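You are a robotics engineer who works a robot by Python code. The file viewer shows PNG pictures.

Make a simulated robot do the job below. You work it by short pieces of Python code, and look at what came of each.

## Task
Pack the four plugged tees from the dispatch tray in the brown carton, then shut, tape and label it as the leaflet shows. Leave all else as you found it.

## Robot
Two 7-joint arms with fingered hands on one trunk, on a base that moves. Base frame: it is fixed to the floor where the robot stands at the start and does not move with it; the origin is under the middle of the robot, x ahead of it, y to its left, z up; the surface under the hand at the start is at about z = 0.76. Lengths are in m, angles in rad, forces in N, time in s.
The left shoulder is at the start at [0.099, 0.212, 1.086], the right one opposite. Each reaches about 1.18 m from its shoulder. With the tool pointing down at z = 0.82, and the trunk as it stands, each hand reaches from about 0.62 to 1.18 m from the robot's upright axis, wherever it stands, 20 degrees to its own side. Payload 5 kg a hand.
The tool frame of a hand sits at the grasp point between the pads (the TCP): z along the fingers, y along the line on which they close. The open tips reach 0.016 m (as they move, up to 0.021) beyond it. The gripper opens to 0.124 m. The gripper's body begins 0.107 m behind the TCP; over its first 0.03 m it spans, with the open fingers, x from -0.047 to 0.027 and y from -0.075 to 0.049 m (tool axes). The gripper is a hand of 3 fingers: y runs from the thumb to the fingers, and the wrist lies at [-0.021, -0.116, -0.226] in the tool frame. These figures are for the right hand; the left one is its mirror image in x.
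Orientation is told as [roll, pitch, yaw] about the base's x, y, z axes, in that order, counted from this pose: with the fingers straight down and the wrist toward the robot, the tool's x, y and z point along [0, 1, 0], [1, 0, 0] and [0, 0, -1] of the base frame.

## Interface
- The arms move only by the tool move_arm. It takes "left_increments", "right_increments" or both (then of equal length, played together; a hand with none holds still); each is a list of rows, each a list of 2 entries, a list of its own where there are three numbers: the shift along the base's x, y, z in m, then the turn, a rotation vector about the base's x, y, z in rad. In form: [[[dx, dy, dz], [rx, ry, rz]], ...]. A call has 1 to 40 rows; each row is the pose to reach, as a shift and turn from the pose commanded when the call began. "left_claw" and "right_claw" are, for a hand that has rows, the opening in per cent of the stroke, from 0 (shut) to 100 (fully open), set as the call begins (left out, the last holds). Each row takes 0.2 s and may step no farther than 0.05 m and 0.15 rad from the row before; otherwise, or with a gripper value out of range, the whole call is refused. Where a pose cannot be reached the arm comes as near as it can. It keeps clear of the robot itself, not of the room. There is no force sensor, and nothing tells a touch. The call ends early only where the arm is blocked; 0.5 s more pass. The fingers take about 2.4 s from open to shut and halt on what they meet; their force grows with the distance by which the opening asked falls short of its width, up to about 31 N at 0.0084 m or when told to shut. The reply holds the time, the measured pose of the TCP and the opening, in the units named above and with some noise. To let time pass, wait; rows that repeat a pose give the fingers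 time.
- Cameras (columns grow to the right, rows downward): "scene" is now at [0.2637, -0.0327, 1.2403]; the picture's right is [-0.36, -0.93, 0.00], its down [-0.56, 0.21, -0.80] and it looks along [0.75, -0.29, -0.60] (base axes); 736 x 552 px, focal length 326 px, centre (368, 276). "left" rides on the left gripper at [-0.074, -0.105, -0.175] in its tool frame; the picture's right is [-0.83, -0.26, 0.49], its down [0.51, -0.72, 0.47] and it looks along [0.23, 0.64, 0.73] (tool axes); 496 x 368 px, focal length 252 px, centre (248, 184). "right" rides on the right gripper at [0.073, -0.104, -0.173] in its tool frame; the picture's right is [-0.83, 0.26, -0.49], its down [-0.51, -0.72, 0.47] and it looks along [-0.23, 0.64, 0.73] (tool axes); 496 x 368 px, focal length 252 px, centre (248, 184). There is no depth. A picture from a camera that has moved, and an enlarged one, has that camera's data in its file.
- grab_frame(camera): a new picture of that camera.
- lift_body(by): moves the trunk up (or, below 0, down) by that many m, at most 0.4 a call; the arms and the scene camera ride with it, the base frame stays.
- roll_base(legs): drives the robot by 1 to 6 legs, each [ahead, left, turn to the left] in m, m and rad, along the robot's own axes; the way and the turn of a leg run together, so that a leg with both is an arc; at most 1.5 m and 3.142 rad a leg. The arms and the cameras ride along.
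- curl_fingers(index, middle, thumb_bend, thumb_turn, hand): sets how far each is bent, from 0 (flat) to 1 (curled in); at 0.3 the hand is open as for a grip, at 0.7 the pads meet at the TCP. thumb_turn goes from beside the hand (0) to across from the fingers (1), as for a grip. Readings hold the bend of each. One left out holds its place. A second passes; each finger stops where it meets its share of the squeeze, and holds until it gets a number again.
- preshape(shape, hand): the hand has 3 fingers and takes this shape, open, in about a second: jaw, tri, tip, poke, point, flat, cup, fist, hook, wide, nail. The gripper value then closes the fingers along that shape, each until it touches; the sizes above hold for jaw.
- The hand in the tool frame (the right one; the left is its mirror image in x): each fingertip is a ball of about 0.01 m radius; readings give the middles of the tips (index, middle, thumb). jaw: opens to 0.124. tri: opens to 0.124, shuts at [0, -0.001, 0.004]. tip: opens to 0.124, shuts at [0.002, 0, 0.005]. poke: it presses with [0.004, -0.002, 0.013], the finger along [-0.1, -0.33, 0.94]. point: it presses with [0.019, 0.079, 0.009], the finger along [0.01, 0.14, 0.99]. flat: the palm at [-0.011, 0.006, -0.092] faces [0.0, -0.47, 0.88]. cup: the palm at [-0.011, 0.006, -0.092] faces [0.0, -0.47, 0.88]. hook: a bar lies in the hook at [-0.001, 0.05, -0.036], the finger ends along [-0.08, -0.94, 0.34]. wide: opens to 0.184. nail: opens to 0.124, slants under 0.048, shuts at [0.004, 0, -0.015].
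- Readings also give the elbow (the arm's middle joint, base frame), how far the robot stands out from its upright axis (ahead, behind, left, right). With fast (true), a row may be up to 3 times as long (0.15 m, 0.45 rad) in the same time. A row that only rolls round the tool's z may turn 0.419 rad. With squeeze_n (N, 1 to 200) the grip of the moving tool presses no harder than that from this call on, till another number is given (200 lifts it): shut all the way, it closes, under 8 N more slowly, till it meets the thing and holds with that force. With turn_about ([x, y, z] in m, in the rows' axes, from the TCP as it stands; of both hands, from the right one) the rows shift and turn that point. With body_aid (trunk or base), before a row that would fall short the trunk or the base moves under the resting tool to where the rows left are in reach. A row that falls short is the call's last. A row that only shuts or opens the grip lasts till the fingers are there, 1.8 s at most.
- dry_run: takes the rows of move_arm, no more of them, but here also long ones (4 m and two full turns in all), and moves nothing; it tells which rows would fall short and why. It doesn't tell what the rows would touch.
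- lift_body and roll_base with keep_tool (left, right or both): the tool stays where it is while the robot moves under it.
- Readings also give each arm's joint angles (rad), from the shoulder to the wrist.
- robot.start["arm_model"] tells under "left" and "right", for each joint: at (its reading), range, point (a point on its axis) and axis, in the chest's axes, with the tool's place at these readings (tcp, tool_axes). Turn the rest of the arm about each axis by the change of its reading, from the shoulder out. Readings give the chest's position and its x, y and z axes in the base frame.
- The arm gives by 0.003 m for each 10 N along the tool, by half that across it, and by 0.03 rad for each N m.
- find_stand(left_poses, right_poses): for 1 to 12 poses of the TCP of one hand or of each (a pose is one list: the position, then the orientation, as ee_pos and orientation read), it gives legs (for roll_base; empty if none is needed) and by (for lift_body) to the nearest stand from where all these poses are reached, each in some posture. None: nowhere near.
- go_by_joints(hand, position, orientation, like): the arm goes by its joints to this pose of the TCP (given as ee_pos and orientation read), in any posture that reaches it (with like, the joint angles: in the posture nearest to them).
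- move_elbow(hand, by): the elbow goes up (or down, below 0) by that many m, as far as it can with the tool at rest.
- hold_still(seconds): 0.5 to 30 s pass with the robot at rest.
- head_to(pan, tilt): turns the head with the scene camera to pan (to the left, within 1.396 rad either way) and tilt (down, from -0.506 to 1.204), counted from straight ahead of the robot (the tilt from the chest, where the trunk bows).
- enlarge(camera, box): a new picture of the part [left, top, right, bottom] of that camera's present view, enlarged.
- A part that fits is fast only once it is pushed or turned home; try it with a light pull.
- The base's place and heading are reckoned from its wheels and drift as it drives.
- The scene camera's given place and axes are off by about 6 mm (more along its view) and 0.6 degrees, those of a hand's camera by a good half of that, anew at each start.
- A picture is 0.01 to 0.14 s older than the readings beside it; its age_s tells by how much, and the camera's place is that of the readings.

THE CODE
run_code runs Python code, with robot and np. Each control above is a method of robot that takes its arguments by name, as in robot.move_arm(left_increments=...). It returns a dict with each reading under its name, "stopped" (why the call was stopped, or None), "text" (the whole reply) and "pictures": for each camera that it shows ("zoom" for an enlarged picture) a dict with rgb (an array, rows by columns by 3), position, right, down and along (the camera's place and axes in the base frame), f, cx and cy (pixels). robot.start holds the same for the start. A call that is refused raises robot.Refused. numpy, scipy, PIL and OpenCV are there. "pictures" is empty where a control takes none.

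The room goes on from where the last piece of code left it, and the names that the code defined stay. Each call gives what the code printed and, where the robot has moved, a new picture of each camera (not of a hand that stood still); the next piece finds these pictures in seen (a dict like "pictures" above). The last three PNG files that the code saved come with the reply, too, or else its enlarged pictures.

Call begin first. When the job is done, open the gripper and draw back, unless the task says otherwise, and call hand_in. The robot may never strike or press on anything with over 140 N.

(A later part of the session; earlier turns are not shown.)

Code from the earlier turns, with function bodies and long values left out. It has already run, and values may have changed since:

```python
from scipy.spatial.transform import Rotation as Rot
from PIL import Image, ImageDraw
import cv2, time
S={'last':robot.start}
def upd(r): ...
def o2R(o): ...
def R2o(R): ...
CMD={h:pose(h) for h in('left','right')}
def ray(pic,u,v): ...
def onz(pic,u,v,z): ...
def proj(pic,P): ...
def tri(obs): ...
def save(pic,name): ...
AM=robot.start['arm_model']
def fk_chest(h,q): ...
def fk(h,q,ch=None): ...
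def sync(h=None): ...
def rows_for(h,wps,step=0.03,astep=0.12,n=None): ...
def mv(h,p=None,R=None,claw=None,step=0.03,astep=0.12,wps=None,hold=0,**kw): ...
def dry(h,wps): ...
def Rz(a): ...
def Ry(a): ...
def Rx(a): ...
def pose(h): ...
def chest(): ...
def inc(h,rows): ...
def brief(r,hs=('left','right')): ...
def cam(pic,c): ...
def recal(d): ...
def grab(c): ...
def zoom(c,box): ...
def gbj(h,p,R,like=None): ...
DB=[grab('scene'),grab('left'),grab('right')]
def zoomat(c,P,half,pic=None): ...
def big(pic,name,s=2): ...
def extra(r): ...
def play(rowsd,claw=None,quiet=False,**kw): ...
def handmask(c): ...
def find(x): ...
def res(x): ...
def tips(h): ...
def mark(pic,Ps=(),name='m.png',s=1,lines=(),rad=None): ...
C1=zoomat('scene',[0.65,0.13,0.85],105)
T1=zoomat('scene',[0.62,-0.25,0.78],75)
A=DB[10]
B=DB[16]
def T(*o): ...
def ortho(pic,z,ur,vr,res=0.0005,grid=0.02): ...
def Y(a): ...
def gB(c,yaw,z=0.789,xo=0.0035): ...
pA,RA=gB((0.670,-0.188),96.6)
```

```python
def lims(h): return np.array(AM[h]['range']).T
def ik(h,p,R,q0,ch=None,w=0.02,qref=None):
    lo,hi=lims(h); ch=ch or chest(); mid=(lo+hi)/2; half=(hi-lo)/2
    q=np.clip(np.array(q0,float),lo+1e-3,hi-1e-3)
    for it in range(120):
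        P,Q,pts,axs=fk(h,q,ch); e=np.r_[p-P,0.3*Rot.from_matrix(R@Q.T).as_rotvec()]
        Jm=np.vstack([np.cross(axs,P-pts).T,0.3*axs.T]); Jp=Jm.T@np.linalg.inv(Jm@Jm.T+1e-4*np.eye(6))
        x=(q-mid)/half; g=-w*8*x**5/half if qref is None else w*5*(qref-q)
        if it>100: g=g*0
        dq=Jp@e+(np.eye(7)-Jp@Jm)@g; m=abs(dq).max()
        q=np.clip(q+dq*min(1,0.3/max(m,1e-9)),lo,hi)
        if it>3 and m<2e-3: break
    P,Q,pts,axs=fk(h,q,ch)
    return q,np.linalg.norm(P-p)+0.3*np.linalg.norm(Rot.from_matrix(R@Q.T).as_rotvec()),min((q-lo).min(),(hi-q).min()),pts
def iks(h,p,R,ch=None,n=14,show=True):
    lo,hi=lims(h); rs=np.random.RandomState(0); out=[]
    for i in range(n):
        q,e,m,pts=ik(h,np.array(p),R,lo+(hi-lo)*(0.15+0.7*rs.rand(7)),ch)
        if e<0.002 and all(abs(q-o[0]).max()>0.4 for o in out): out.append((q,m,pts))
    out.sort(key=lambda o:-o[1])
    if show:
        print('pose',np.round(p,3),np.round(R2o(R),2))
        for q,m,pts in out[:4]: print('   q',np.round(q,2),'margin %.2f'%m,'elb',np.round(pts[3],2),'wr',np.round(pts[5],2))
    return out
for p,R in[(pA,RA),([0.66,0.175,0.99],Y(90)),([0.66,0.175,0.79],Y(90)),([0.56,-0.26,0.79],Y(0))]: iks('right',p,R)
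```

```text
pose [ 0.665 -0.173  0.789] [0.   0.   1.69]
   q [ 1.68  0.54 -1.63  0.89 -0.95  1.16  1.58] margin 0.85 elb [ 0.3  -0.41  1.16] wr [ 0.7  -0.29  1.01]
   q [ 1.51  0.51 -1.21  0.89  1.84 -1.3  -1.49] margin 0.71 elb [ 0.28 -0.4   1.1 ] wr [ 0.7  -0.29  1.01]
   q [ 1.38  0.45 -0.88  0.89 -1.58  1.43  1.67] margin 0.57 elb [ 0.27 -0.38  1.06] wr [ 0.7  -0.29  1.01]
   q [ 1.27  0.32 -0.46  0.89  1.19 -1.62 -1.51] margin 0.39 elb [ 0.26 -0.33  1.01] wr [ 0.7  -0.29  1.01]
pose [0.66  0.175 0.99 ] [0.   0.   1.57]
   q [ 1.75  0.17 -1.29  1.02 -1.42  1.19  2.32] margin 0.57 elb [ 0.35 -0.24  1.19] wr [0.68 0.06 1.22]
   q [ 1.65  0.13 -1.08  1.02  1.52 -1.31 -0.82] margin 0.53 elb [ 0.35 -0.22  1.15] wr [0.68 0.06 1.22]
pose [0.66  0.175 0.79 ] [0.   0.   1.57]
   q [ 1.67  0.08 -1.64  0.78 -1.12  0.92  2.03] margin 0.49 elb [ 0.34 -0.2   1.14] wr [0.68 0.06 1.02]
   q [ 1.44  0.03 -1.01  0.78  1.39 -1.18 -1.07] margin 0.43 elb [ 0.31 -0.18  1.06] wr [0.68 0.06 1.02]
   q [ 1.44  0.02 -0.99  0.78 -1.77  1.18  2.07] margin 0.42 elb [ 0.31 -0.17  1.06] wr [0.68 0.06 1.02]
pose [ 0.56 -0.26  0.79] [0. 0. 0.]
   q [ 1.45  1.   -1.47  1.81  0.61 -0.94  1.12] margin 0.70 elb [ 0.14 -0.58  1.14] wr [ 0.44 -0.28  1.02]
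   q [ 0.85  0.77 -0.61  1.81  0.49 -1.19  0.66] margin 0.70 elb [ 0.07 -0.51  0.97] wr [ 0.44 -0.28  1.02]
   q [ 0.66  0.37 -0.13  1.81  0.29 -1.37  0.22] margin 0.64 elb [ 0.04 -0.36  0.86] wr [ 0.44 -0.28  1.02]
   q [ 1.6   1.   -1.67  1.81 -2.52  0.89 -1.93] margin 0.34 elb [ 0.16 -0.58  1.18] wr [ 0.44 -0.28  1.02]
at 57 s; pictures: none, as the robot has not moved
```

```python
mv('right',[0.56,-0.30,1.15],Y(60))
o=iks('right',[0.56,-0.30,1.15],Y(60))
q,e,m,pts=ik('right',np.array([0.56,-0.30,1.15]),Y(60),[1.51,0.51,-1.21,0.89,1.84,-1.3,-1.0]); print(q,e,m)
r=gbj('right',[0.56,-0.30,1.15],Y(60),like=q); print(extra(r))
print(dry('right',[(pA+[0,-0.03,0.2],RA),(pA,RA),(pA+[0,0,0.2],RA),([0.66,0.175,0.99],Y(90)),([0.66,0.175,0.79],Y(90))]))
```

```text
right p [ 0.5621 -0.298   1.1529] o [0.003 0.007 1.049] w 0.0868 err [2.1 2.  2.9] [-0.005  0.006  0.002] elb [ 0.124 -0.599  1.391] q [-0.67, 2.077, 1.089, 1.644, 2.173, -0.979, -0.648]
pose [ 0.56 -0.3   1.15] [0.   0.   1.05]
   q [ 1.59  1.02 -0.84  1.65  1.69 -1.41 -0.47] margin 0.60 elb [ 0.15 -0.59  1.2 ] wr [ 0.52 -0.41  1.38]
   q [-0.56  2.1   0.93  1.65  2.26 -0.92 -0.7 ] margin 0.46 elb [ 0.12 -0.59  1.42] wr [ 0.52 -0.41  1.38]
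   q [-0.42  2.17  0.7   1.65 -0.72  0.83  2.34] margin 0.39 elb [ 0.12 -0.58  1.46] wr [ 0.52 -0.41  1.38]
   q [ 2.59 -0.31  2.23  1.65  1.53  1.5   0.95] margin 0.10 elb [ 0.28 -0.08  1.54] wr [ 0.52 -0.41  1.38]
[ 1.753   1.0729 -1.0772  1.6543  1.789  -1.304  -0.4891] 5.917101833460822e-06 0.7030926174430339
right p [ 0.56   -0.3006  1.1491] o [ 0.001 -0.003  1.049] w 0.0868 err [0. 0. 0.] [0. 0. 0.] elb [ 0.143 -0.601  1.238] q [1.723, 1.068, -1.033, 1.655, 1.778, -1.319, -0.49]
[]
every row is in reach
right fingertips at the last pose, as now bent (base frame): [[0.689, 0.054, 0.786], [0.712, 0.049, 0.786], [0.669, -0.053, 0.788]]
at 67 s; pictures: scene, right
```

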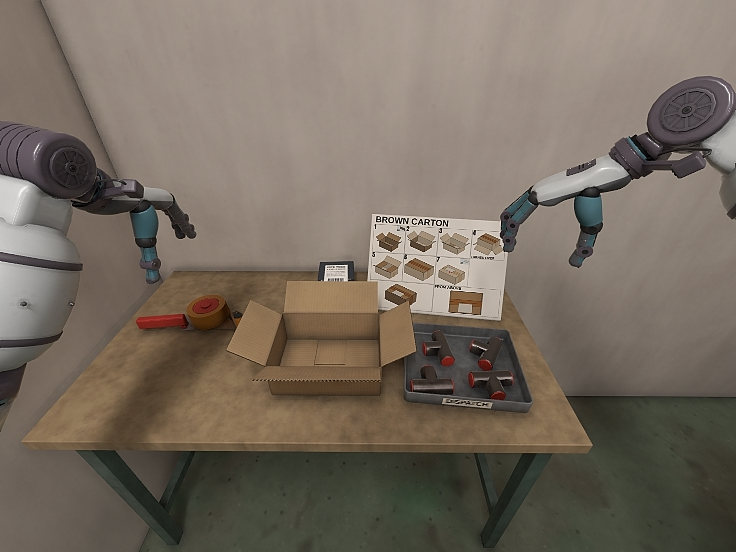

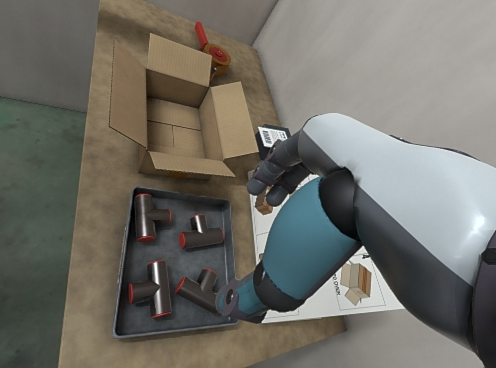

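```python
pA,RA=gB((0.670,-0.188),96.6,z=0.786)
mv('right',wps=[(pA+[0,-0.025,0.17],RA),(pA+[0,-0.015,0.07],RA),(pA+[0,0,0.045],RA)])
mv('right',pA,RA,step=0.01)
z=zoomat('scene',pA,62); save(z,'a.png')
```

```text
right p [ 0.6628 -0.1733  0.8319] o [0.002 0.005 1.685] w 0.0868 err [-1.9 -0.3  0.9] [-0.005  0.001 -0.001] elb [ 0.277 -0.413  1.109] q [1.518, 0.543, -1.155, 0.972, 1.796, -1.347, -1.408]
right p [ 0.6652 -0.1717  0.7869] o [0.002 0.005 1.685] w 0.0868 err [0.4 1.3 0.9] [-0.005  0.001 -0.001] elb [ 0.278 -0.396  1.095] q [1.487, 0.508, -1.171, 0.894, 1.799, -1.314, -1.478]
at 72 s; pictures: scene, right, a.png
```

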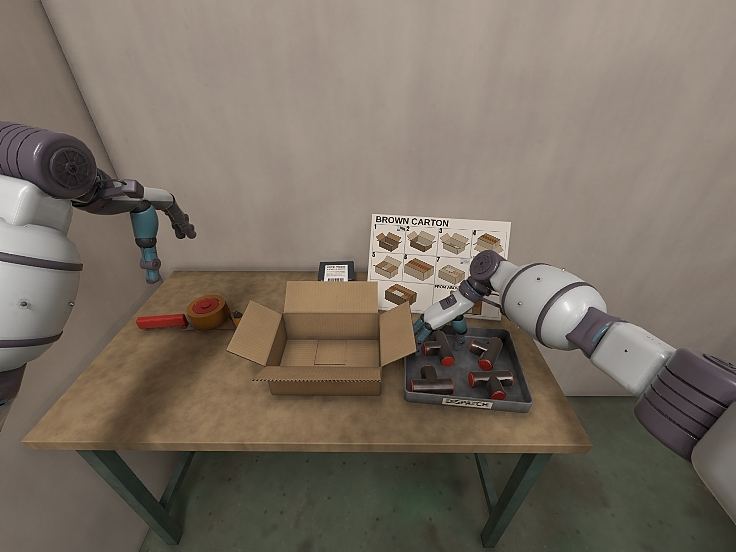

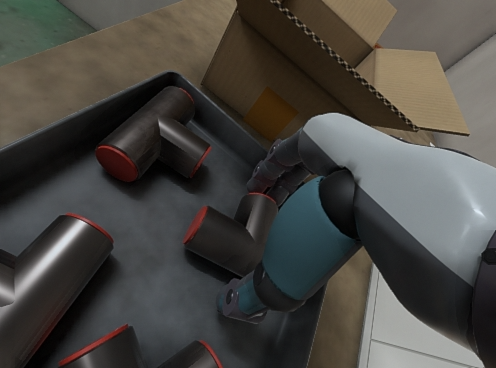

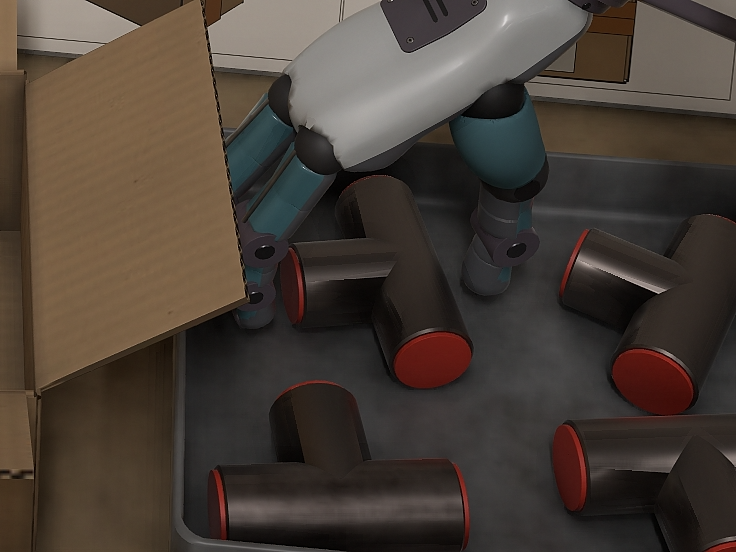

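```python
def grip(h,c,hold=1,**kw):
    r=play({h:[CMD[h]]*hold},claw={h:c},**kw); print('  tips',S['last'][h+'_fingertips'],'bend',S['last'][h+'_bend']); return r
grip('right',0,hold=3)
mv('right',wps=[(pA+[0,0,0.03],RA),(pA+[0,-0.02,0.07],RA)],step=0.012)
z=zoomat('scene',pA+[0,0,0.06],62); save(z,'a.png')
```

```text
right p [ 0.6643 -0.1719  0.7868] o [0.002 0.007 1.685] w 0.0621 err [-0.4  1.1  0.8] [-0.007  0.001 -0.001] elb [ 0.28  -0.399  1.094] q [1.487, 0.51, -1.171, 0.895, 1.798, -1.314, -1.477]
  tips [[0.0077, 0.0433, 0.005], [-0.0159, 0.0428, 0.0043], [0.0003, -0.0419, 0.0039]] bend [0.49, 0.49, 0.52, 1.0]
right p [ 0.6639 -0.1923  0.8574] o [0.001 0.003 1.685] w 0.061 err [-0.8  0.7  1.4] [-0.003  0.001 -0.001] elb [ 0.275 -0.428  1.123] q [1.546, 0.576, -1.152, 0.991, 1.813, -1.379, -1.405]
at 75 s; pictures: scene, right, a.png
```

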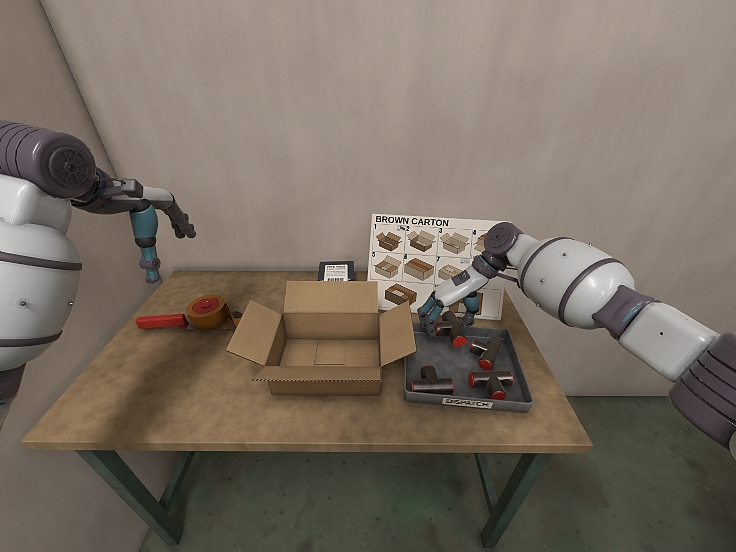

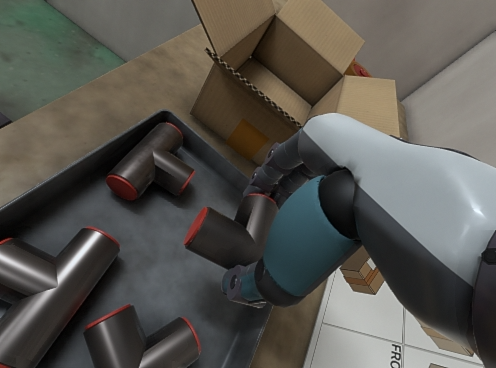

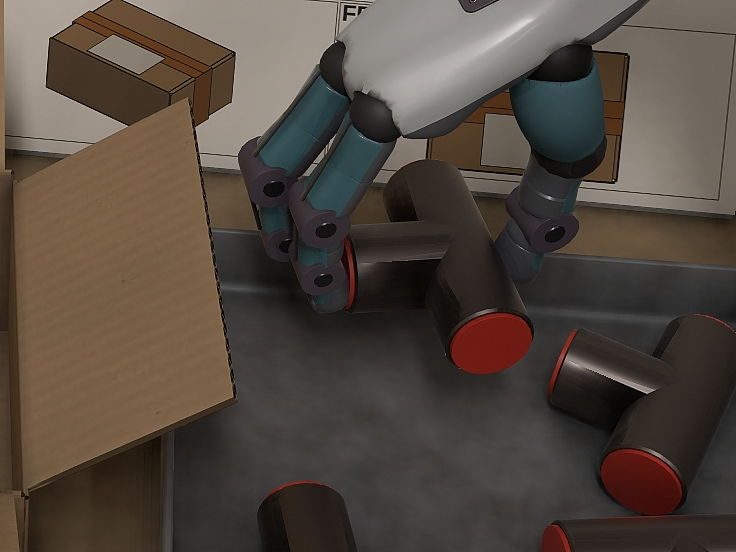

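```python
q=np.array([0.653,0.165,0.789]); R9=Y(90)
mv('right',wps=[(pA+[0,-0.02,0.19],RA),([0.64,0.15,0.975],R9),([0.645,0.155,0.88],R9)],step=0.025)
mv('right',wps=[(q+[0,0,0.03],R9)],step=0.015)
z=zoomat('scene',q+[0,-0.03,0.05],75); save(z,'a.png')
```

```text
right p [0.645  0.1543 0.8797] o [0.    0.001 1.568] w 0.0607 err [ 0.  -0.7 -0.3] [-0.001  0.    -0.003] elb [ 0.331 -0.252  1.123] q [1.597, 0.195, -1.262, 1.038, 1.621, -1.129, -0.881]
right p [0.6532 0.1656 0.8183] o [0.    0.001 1.568] w 0.0607 err [ 0.2  0.6 -0.7] [-0.001  0.    -0.003] elb [ 0.323 -0.22   1.095] q [1.546, 0.126, -1.264, 0.897, 1.616, -1.087, -0.986]
at 82 s; pictures: scene, right, a.png
```

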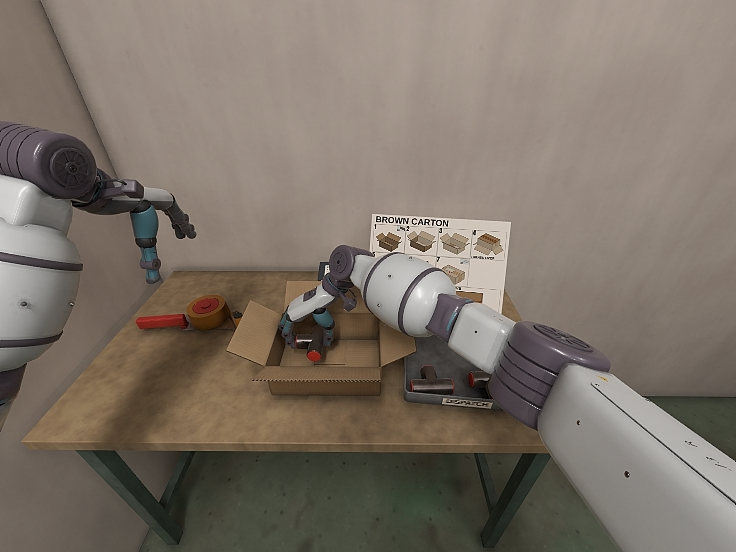

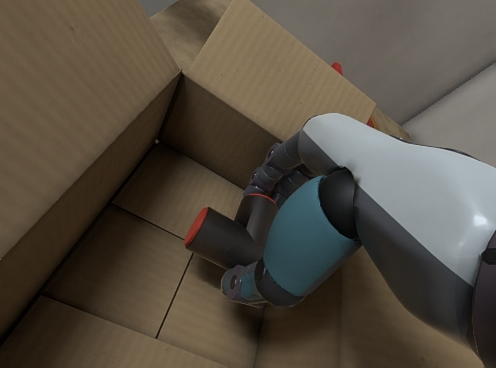

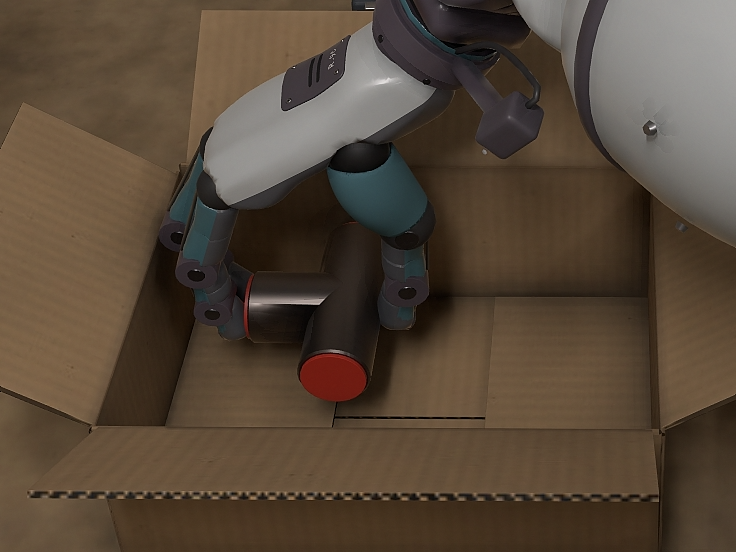

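```python
mv('right',q+[0,0.003,0],R9,step=0.008)
grip('right',63,hold=3)
mv('right',q+[0,0,0.06],R9,step=0.015)
z=zoomat('scene',q+[0,-0.03,0.05],75); save(z,'a.png')
```

```text
right p [0.6524 0.1686 0.7898] o [-0.001  0.002  1.566] w 0.0602 err [-0.6  0.6  0.8] [-0.002 -0.001 -0.005] elb [ 0.321 -0.205  1.087] q [1.525, 0.098, -1.276, 0.836, 1.627, -1.059, -1.033]
right p [0.6525 0.1697 0.7877] o [-0.001  0.002  1.566] w 0.0802 err [-0.5  1.7 -1.3] [-0.002 -0.001 -0.005] elb [ 0.324 -0.205  1.086] q [1.525, 0.098, -1.276, 0.834, 1.627, -1.059, -1.035]
  tips [[0.0077, 0.0489, 0.0048], [-0.0159, 0.0523, 0.0052], [-0.0001, -0.0499, 0.0031]] bend [0.44, 0.42, 0.45, 0.99]
right p [0.6518 0.1646 0.8494] o [-0.001  0.004  1.566] w 0.0784 err [-1.2 -0.4  0.4] [-0.004 -0.001 -0.005] elb [ 0.332 -0.232  1.112] q [1.585, 0.15, -1.279, 0.953, 1.63, -1.103, -0.935]
at 87 s; pictures: scene, right, a.png
```

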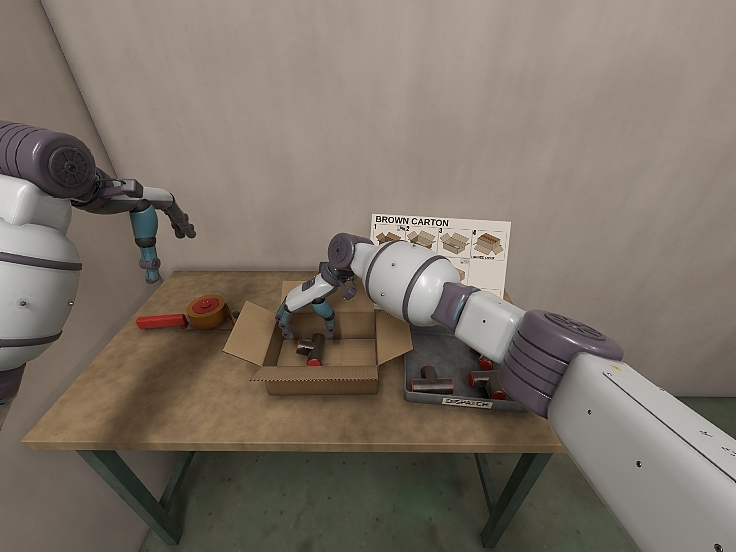

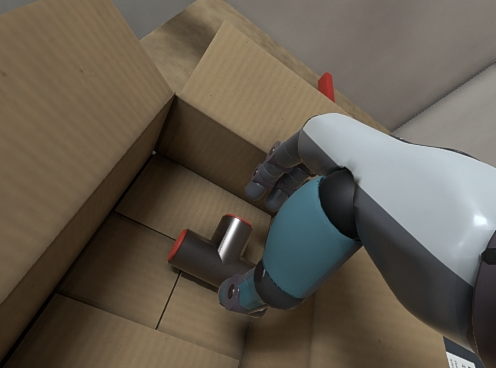

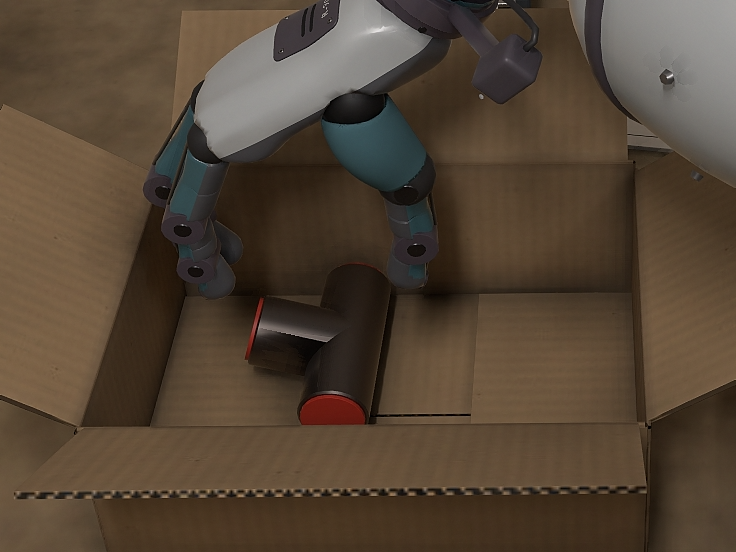

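```python
print('BR',onz(z,634,162,0.862),'FR',onz(z,647,424,0.862),'FL',onz(z,79,428,0.862))
print('run near end',onz(z,331,418,0.786),'branch end',onz(z,256,328,0.786))
mv('right',[0.655,0.105,0.85],R9,claw=0,hold=6)
mv('right',[0.655,0.105,0.793],R9,step=0.012)
mv('right',[0.655,0.15,0.793],R9,step=0.006)
z=zoomat('scene',q+[0,-0.03,0.05],75); save(z,'a.png')
```

```text
BR [ 0.7205 -0.0062  0.862 ] FR [ 0.5371 -0.01    0.862 ] FL [0.533 0.251 0.862]
run near end [0.6039 0.1526 0.786 ] branch end [0.6669 0.2034 0.786 ]
right p [0.6563 0.1051 0.8511] o [0.001 0.003 1.566] w 0.021 err [1.3 0.1 1.1] [-0.003  0.001 -0.005] elb [ 0.325 -0.281  1.106] q [1.571, 0.25, -1.258, 1.023, 1.648, -1.127, -0.965]
right p [0.6537 0.1063 0.7935] o [0.001 0.003 1.566] w 0.0 err [-1.3  1.3  0.5] [-0.003  0.001 -0.005] elb [ 0.316 -0.261  1.083] q [1.52, 0.215, -1.272, 0.935, 1.651, -1.08, -1.047]
right p [0.6562 0.1494 0.7977] o [-0.002 -0.002  1.561] w 0.0 err [ 1.2 -0.6  4.7] [ 0.002 -0.002 -0.01 ] elb [ 0.321 -0.226  1.086] q [1.525, 0.136, -1.265, 0.874, 1.625, -1.072, -1.028]
at 93 s; pictures: scene, right, a.png
```

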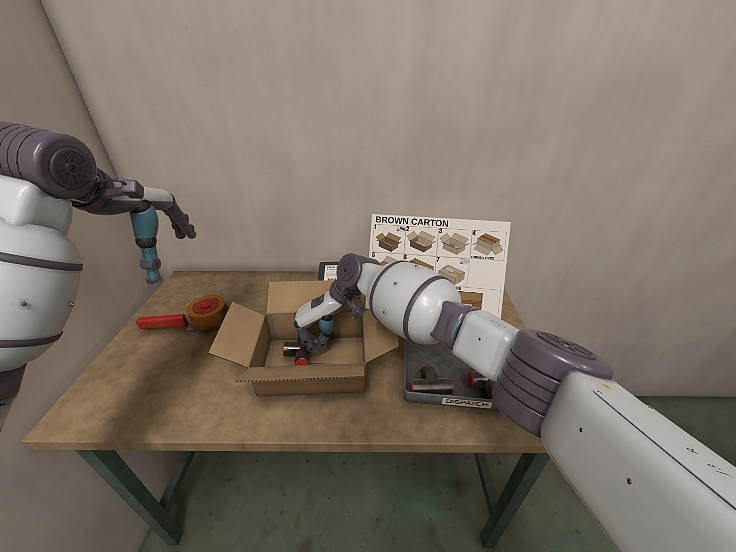

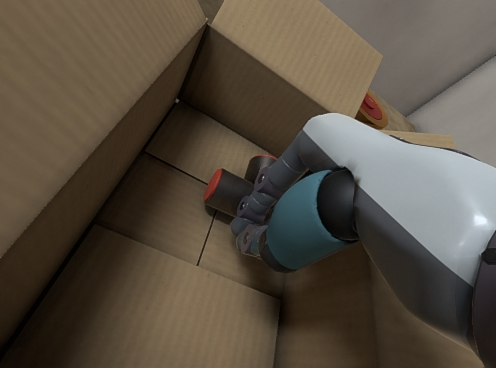

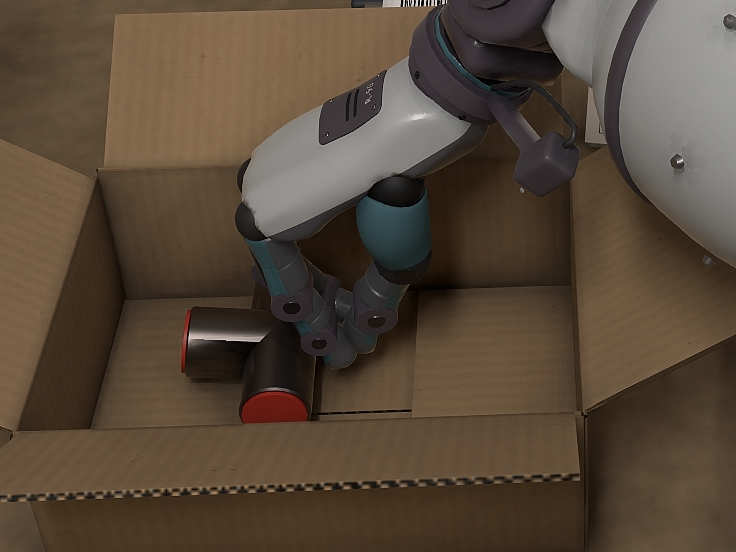

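```python
mv('right',wps=[([0.65,0.12,0.80],R9),([0.64,0.11,0.98],R9),([0.60,-0.10,1.0],Y(80))],claw=None)
C2=zoomat('scene',[0.65,0.16,0.85],105); save(C2,'a.png')
ortho(grab('right'),0.787,(0.48,0.78),(-0.05,0.35),0.0005).save('b.png')
```

```text
right p [ 0.6016 -0.0986  1.0002] o [-0.005  0.001  1.392] w 0.0 err [1.6 1.4 0.2] [-0.002 -0.005 -0.004] elb [ 0.256 -0.483  1.17 ] q [1.627, 0.717, -1.162, 1.518, 1.7, -1.213, -0.7]
at 99 s; pictures: scene, right, a.png, b.png
```

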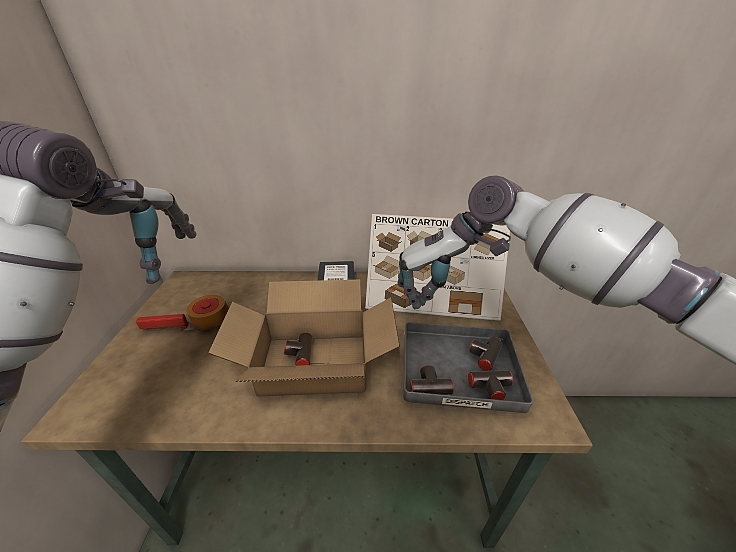

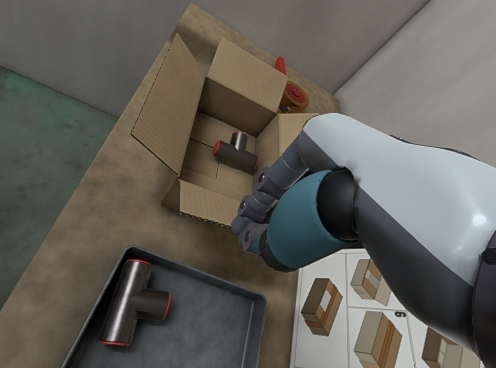

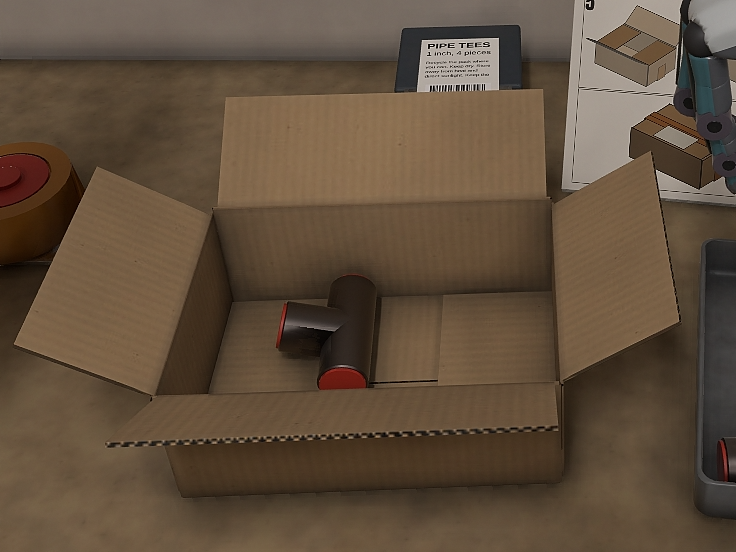

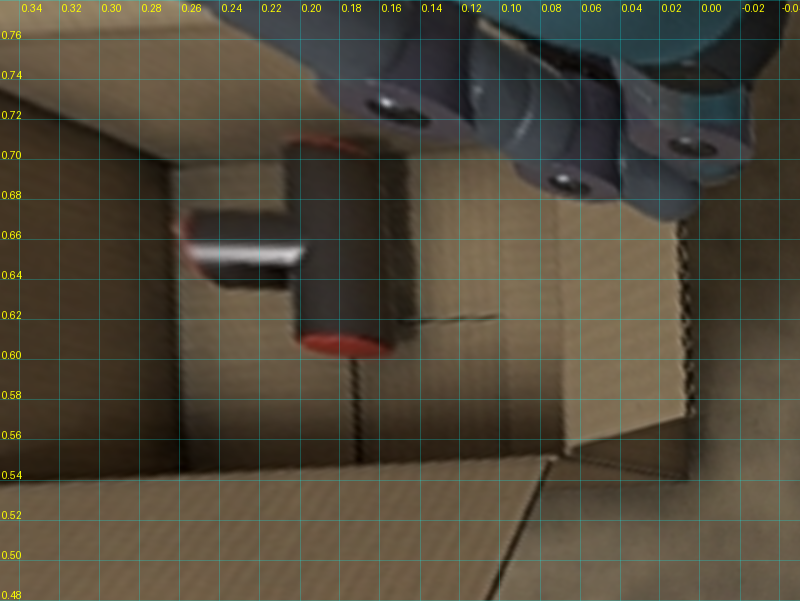

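```python
def shape(h,s):
    r=upd(robot.preshape(shape=s,hand=h)); print(s,S['last'][h+'_grip_width'],S['last'][h+'_fingertips'],S['last'][h+'_bend'],extra(r)); return r
mv('right',[0.55,-0.15,1.05],R9,quiet=True)
shape('right','wide')
ims=[]
for c in(100,80,60,40):
    grip('right',c,hold=3,quiet=True); z=zoomat('scene',pose('right')[0]+[0,0,0.05],90); ims.append(z['rgb'])
Image.fromarray(np.vstack([np.hstack(ims[:2]),np.hstack(ims[2:])]).astype(np.uint8)).save('a.png')
print([onz(C2,*x,0.862) for x in[(213,209),(551,198),(560,384),(154,396)]])
```

```text
wide 0.1729 [[0.0088, 0.0978, -0.0153], [-0.0161, 0.0975, -0.0146], [-0.0042, -0.0966, -0.0129]] [0.17, 0.18, 0.0, 1.0] []
  tips [[0.0093, 0.1005, -0.0194], [-0.0159, 0.1017, -0.0178], [-0.0005, -0.1026, -0.0191]] bend [0.15, 0.16, 0.0, 1.0]
  tips [[0.0076, 0.0818, -0.003], [-0.0158, 0.0825, -0.0012], [-0.0007, -0.0839, -0.0035]] bend [0.26, 0.25, 0.02, 0.99]
  tips [[0.0079, 0.0606, 0.0072], [-0.0164, 0.0639, 0.0048], [-0.0002, -0.0655, 0.0035]] bend [0.34, 0.35, 0.34, 0.98]
  tips [[0.0087, 0.0462, 0.0055], [-0.0152, 0.0463, 0.0052], [-0.0003, -0.048, 0.0041]] bend [0.46, 0.46, 0.46, 0.99]
[array([0.7124, 0.2906, 0.862 ]), array([0.7272, 0.0296, 0.862 ]), array([0.5427, 0.0199, 0.862 ]), array([0.5311, 0.2804, 0.862 ])]
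at 108 s; pictures: scene, right, a.png
```

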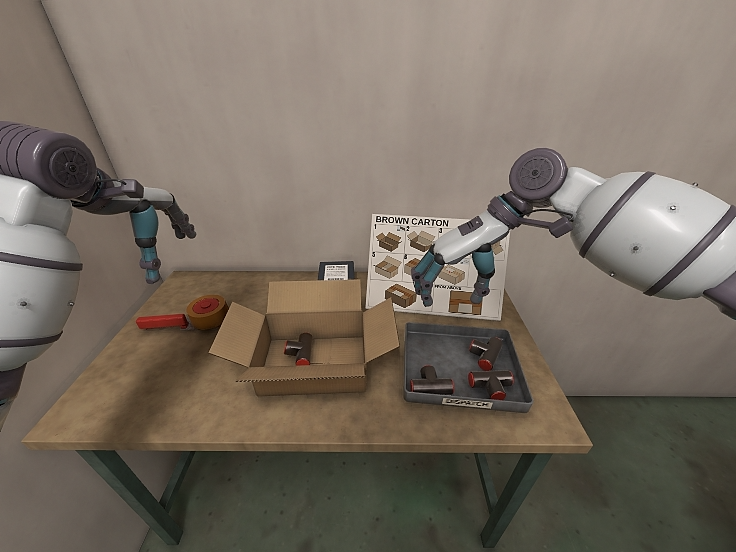

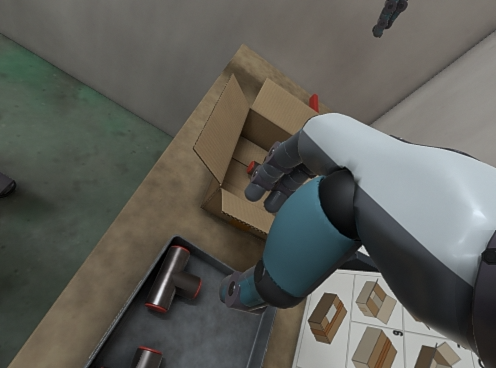

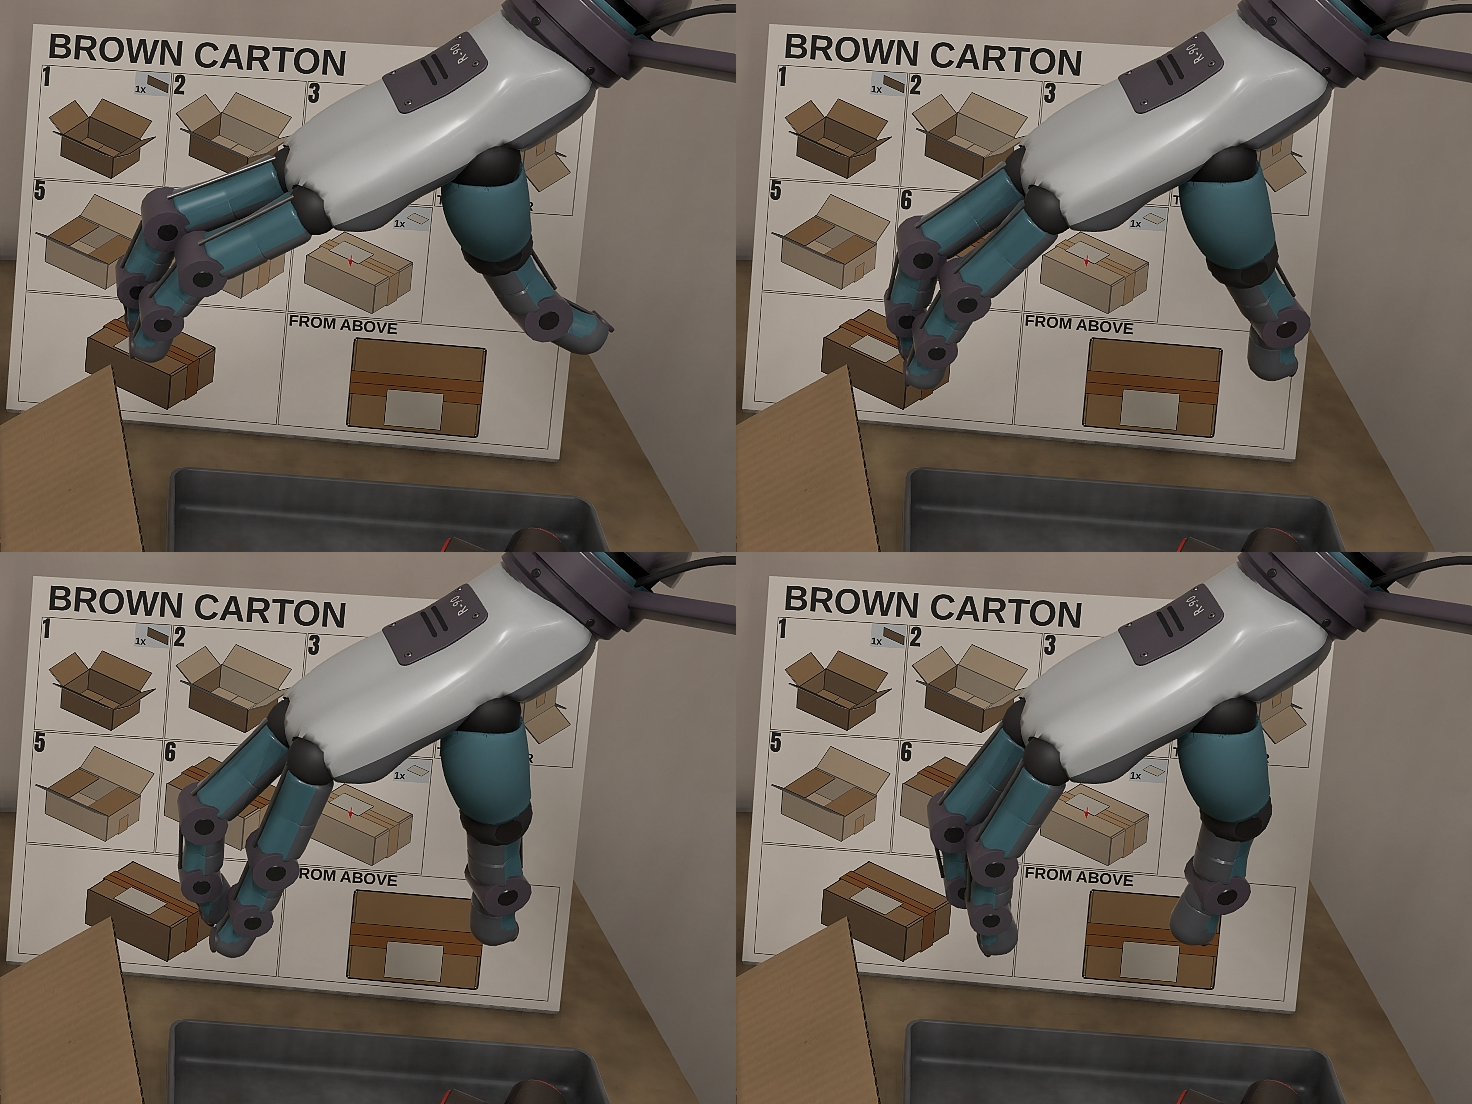

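```python
R3=Y(92.5)
mv('right',wps=[([0.645,0.098,0.99],R3),([0.652,0.098,0.87],R3)],claw=33)
mv('right',[0.654,0.097,0.789],R3,step=0.012)
for c,zz in((45,0.788),(55,0.787),(65,0.785)):
    mv('right',[0.654,0.095,zz],R3,claw=c,hold=2)
z=zoomat('scene',[0.65,0.14,0.83],85); save(z,'a.png')
```

```text
right p [0.652  0.0972 0.8682] o [-0.002  0.004  1.612] w 0.0601 err [ 0.  -0.8 -1.8] [-0.004 -0.002 -0.002] elb [ 0.327 -0.286  1.116] q [1.587, 0.265, -1.253, 1.044, 1.672, -1.168, -0.997]
right p [0.6549 0.0976 0.7891] o [-0.002  0.004  1.612] w 0.0601 err [0.9 0.6 0.1] [-0.004 -0.002 -0.002] elb [ 0.316 -0.262  1.087] q [1.511, 0.213, -1.257, 0.913, 1.663, -1.114, -1.119]
right p [0.6545 0.0949 0.7887] o [-0.004  0.006  1.613] w 0.082 err [ 0.5 -0.1  0.7] [-0.006 -0.004 -0.001] elb [ 0.316 -0.263  1.08 ] q [1.51, 0.215, -1.255, 0.913, 1.663, -1.114, -1.121]
right p [0.655  0.0955 0.7872] o [-0.002 -0.001  1.611] w 0.1074 err [1.  0.5 0.2] [ 0.001 -0.002 -0.003] elb [ 0.313 -0.261  1.08 ] q [1.508, 0.215, -1.253, 0.913, 1.663, -1.11, -1.121]
right p [0.6533 0.0955 0.7852] o [-0.002 -0.001  1.612] w 0.1283 err [-0.7  0.5  0.2] [ 0.001 -0.002 -0.002] elb [ 0.314 -0.261  1.082] q [1.504, 0.213, -1.253, 0.909, 1.663, -1.108, -1.126]
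at 116 s; pictures: scene, right, a.png
```

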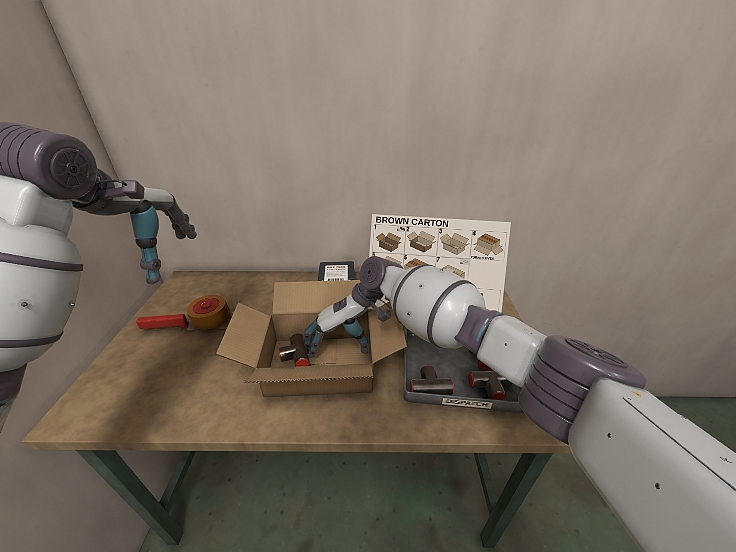

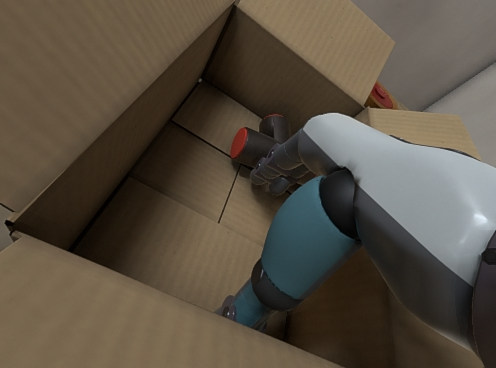

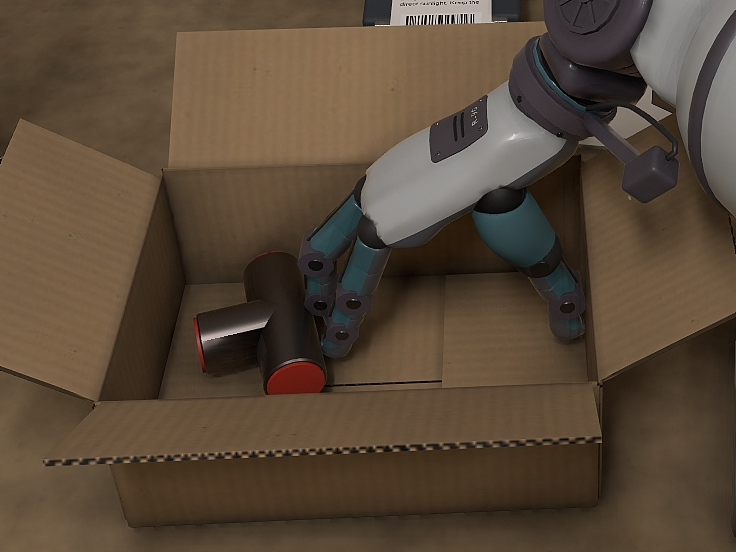

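```python
mv('right',[0.645,0.090,0.783],R3,claw=71,hold=2,step=0.005)
mv('right',[0.645,0.086,0.780],R3,claw=78,hold=2,step=0.005)
mv('right',[0.645,0.086,0.788],R3,claw=45,hold=3,step=0.005)
mv('right',wps=[([0.64,0.09,0.98],R3),([0.60,-0.20,1.0],Y(60))])
shape('right','jaw')
C2=zoomat('scene',[0.65,0.13,0.85],105); save(C2,'a.png')
ortho(C2,0.787,(0.48,0.78),(-0.05,0.35),0.0005).save('b.png')
```

```text
right p [0.6441 0.0925 0.7844] o [-0.004 -0.005  1.613] w 0.1259 err [-0.9  2.5  1.4] [ 0.005 -0.004 -0.001] elb [ 0.312 -0.272  1.075] q [1.492, 0.239, -1.253, 0.96, 1.656, -1.1, -1.105]
right p [0.6447 0.0865 0.7802] o [-0.003 -0.007  1.607] w 0.1592 err [-0.3  0.5  0.2] [ 0.007 -0.003 -0.007] elb [ 0.311 -0.279  1.073] q [1.485, 0.248, -1.248, 0.962, 1.656, -1.096, -1.107]
right p [0.6443 0.0862 0.7893] o [-0.003  0.004  1.614] w 0.0907 err [-0.7  0.2  1.3] [-0.004 -0.003 -0.   ] elb [ 0.313 -0.279  1.078] q [1.496, 0.25, -1.251, 0.972, 1.649, -1.11, -1.096]
right p [ 0.6015 -0.2012  0.9989] o [-0.006  0.001  1.043] w 0.0825 err [ 1.5 -1.2 -1.1] [-0.004 -0.005 -0.004] elb [ 0.193 -0.553  1.183] q [1.606, 0.911, -1.166, 1.621, 1.606, -1.093, -0.433]
jaw 0.1181 [[0.0089, 0.07, 0.0046], [-0.0145, 0.0709, 0.0053], [0.0004, -0.0718, 0.0016]] [0.3, 0.3, 0.33, 0.97] []
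at 126 s; pictures: scene, right, a.png, b.png
```

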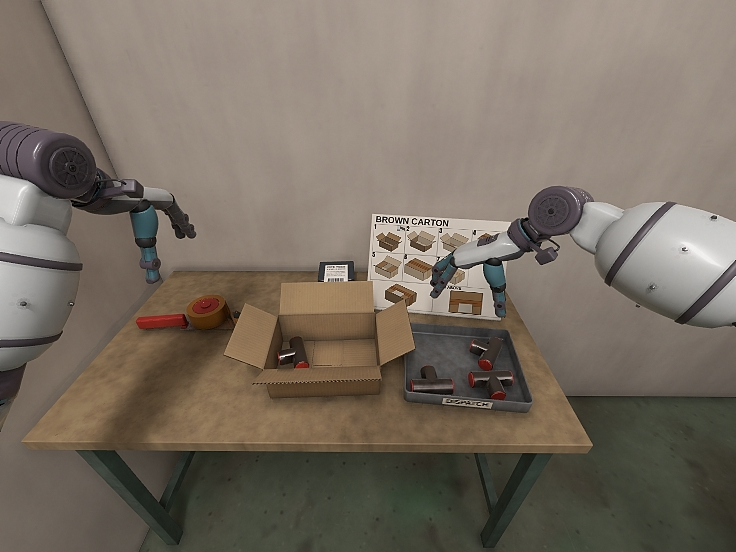

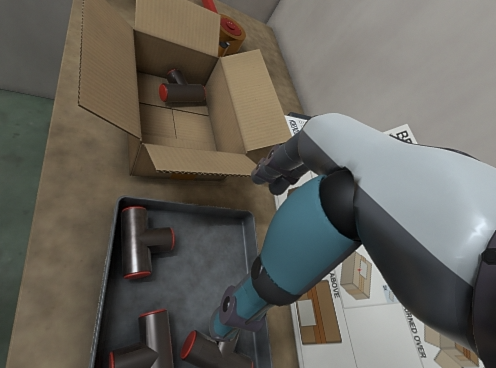

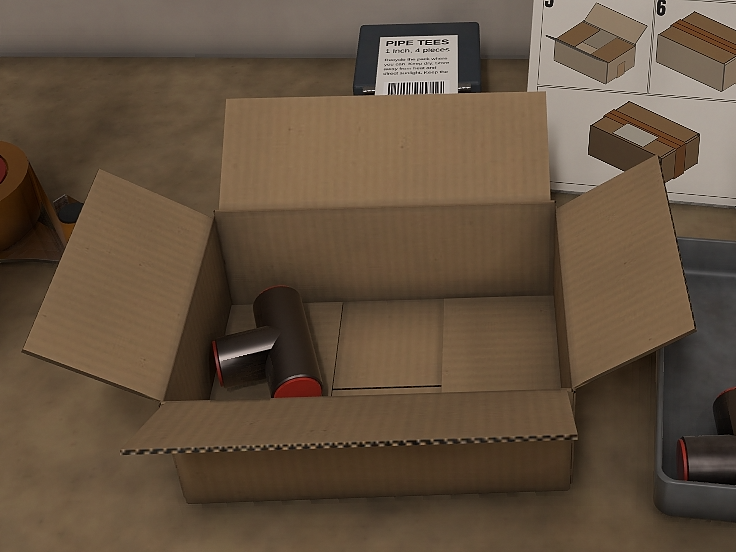

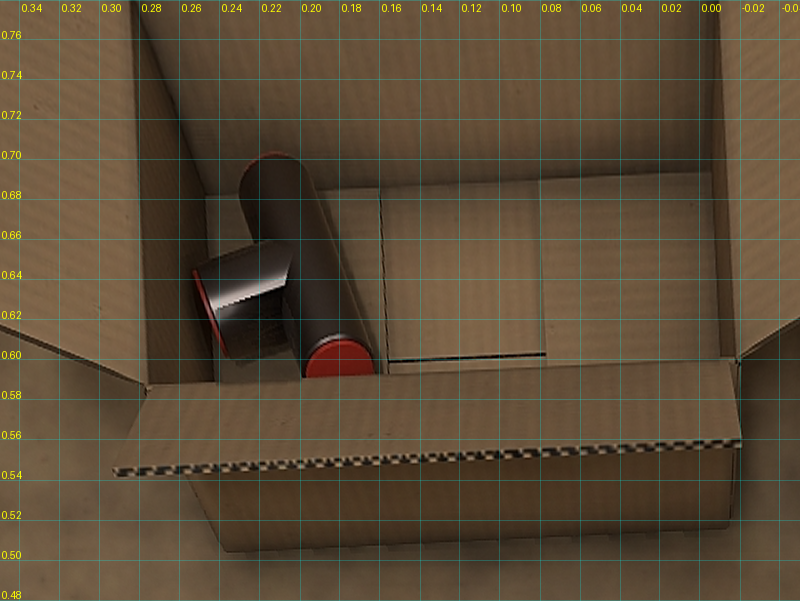

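```python
cs=np.array([onz(C2,*x,0.862) for x in[(215,212),(554,202),(572,390),(162,402)]]); print(cs)
pB,RB=gB((0.6505,-0.3150),58,z=0.786)
mv('right',wps=[(pB+[0,0,0.16],RB),(pB+[0,0,0.045],RB)],claw=70)
mv('right',pB,RB,step=0.01)
grip('right',0,hold=3)
mv('right',pB+[0,0,0.07],RB,step=0.012)
z=zoomat('scene',pB+[0,0,0.06],62); save(z,'a.png')
```

```text
[[ 0.7069  0.2548  0.862 ]
 [ 0.7203 -0.0051  0.862 ]
 [ 0.5369 -0.0146  0.862 ]
 [ 0.5255  0.2462  0.862 ]]
right p [ 0.6553 -0.2993  0.8302] o [-0.005  0.002  1.014] w 0.0863 err [-0.5  0.7 -0.8] [-0.004 -0.003  0.002] elb [ 0.192 -0.532  1.116] q [1.438, 0.843, -1.162, 1.248, 1.7, -0.967, -0.824]
right p [ 0.6554 -0.3003  0.7868] o [-0.005  0.     1.014] w 0.0863 err [-0.3 -0.3  0.8] [-0.003 -0.004  0.002] elb [ 0.194 -0.518  1.097] q [1.388, 0.808, -1.15, 1.187, 1.7, -0.934, -0.881]
right p [ 0.6549 -0.3004  0.7865] o [-0.004  0.002  1.014] w 0.0611 err [-0.8 -0.4  0.5] [-0.004 -0.002  0.002] elb [ 0.194 -0.518  1.097] q [1.388, 0.808, -1.15, 1.187, 1.698, -0.934, -0.88]
  tips [[0.0093, 0.0423, 0.0052], [-0.016, 0.0423, 0.0053], [-0.0003, -0.0419, 0.0047]] bend [0.49, 0.49, 0.53, 1.0]
right p [ 0.6567 -0.296   0.856 ] o [-0.005  0.     1.014] w 0.0608 err [ 0.9  4.  -0. ] [-0.003 -0.004  0.002] elb [ 0.189 -0.533  1.128] q [1.454, 0.853, -1.145, 1.278, 1.686, -0.997, -0.791]
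at 133 s; pictures: scene, right, a.png
```

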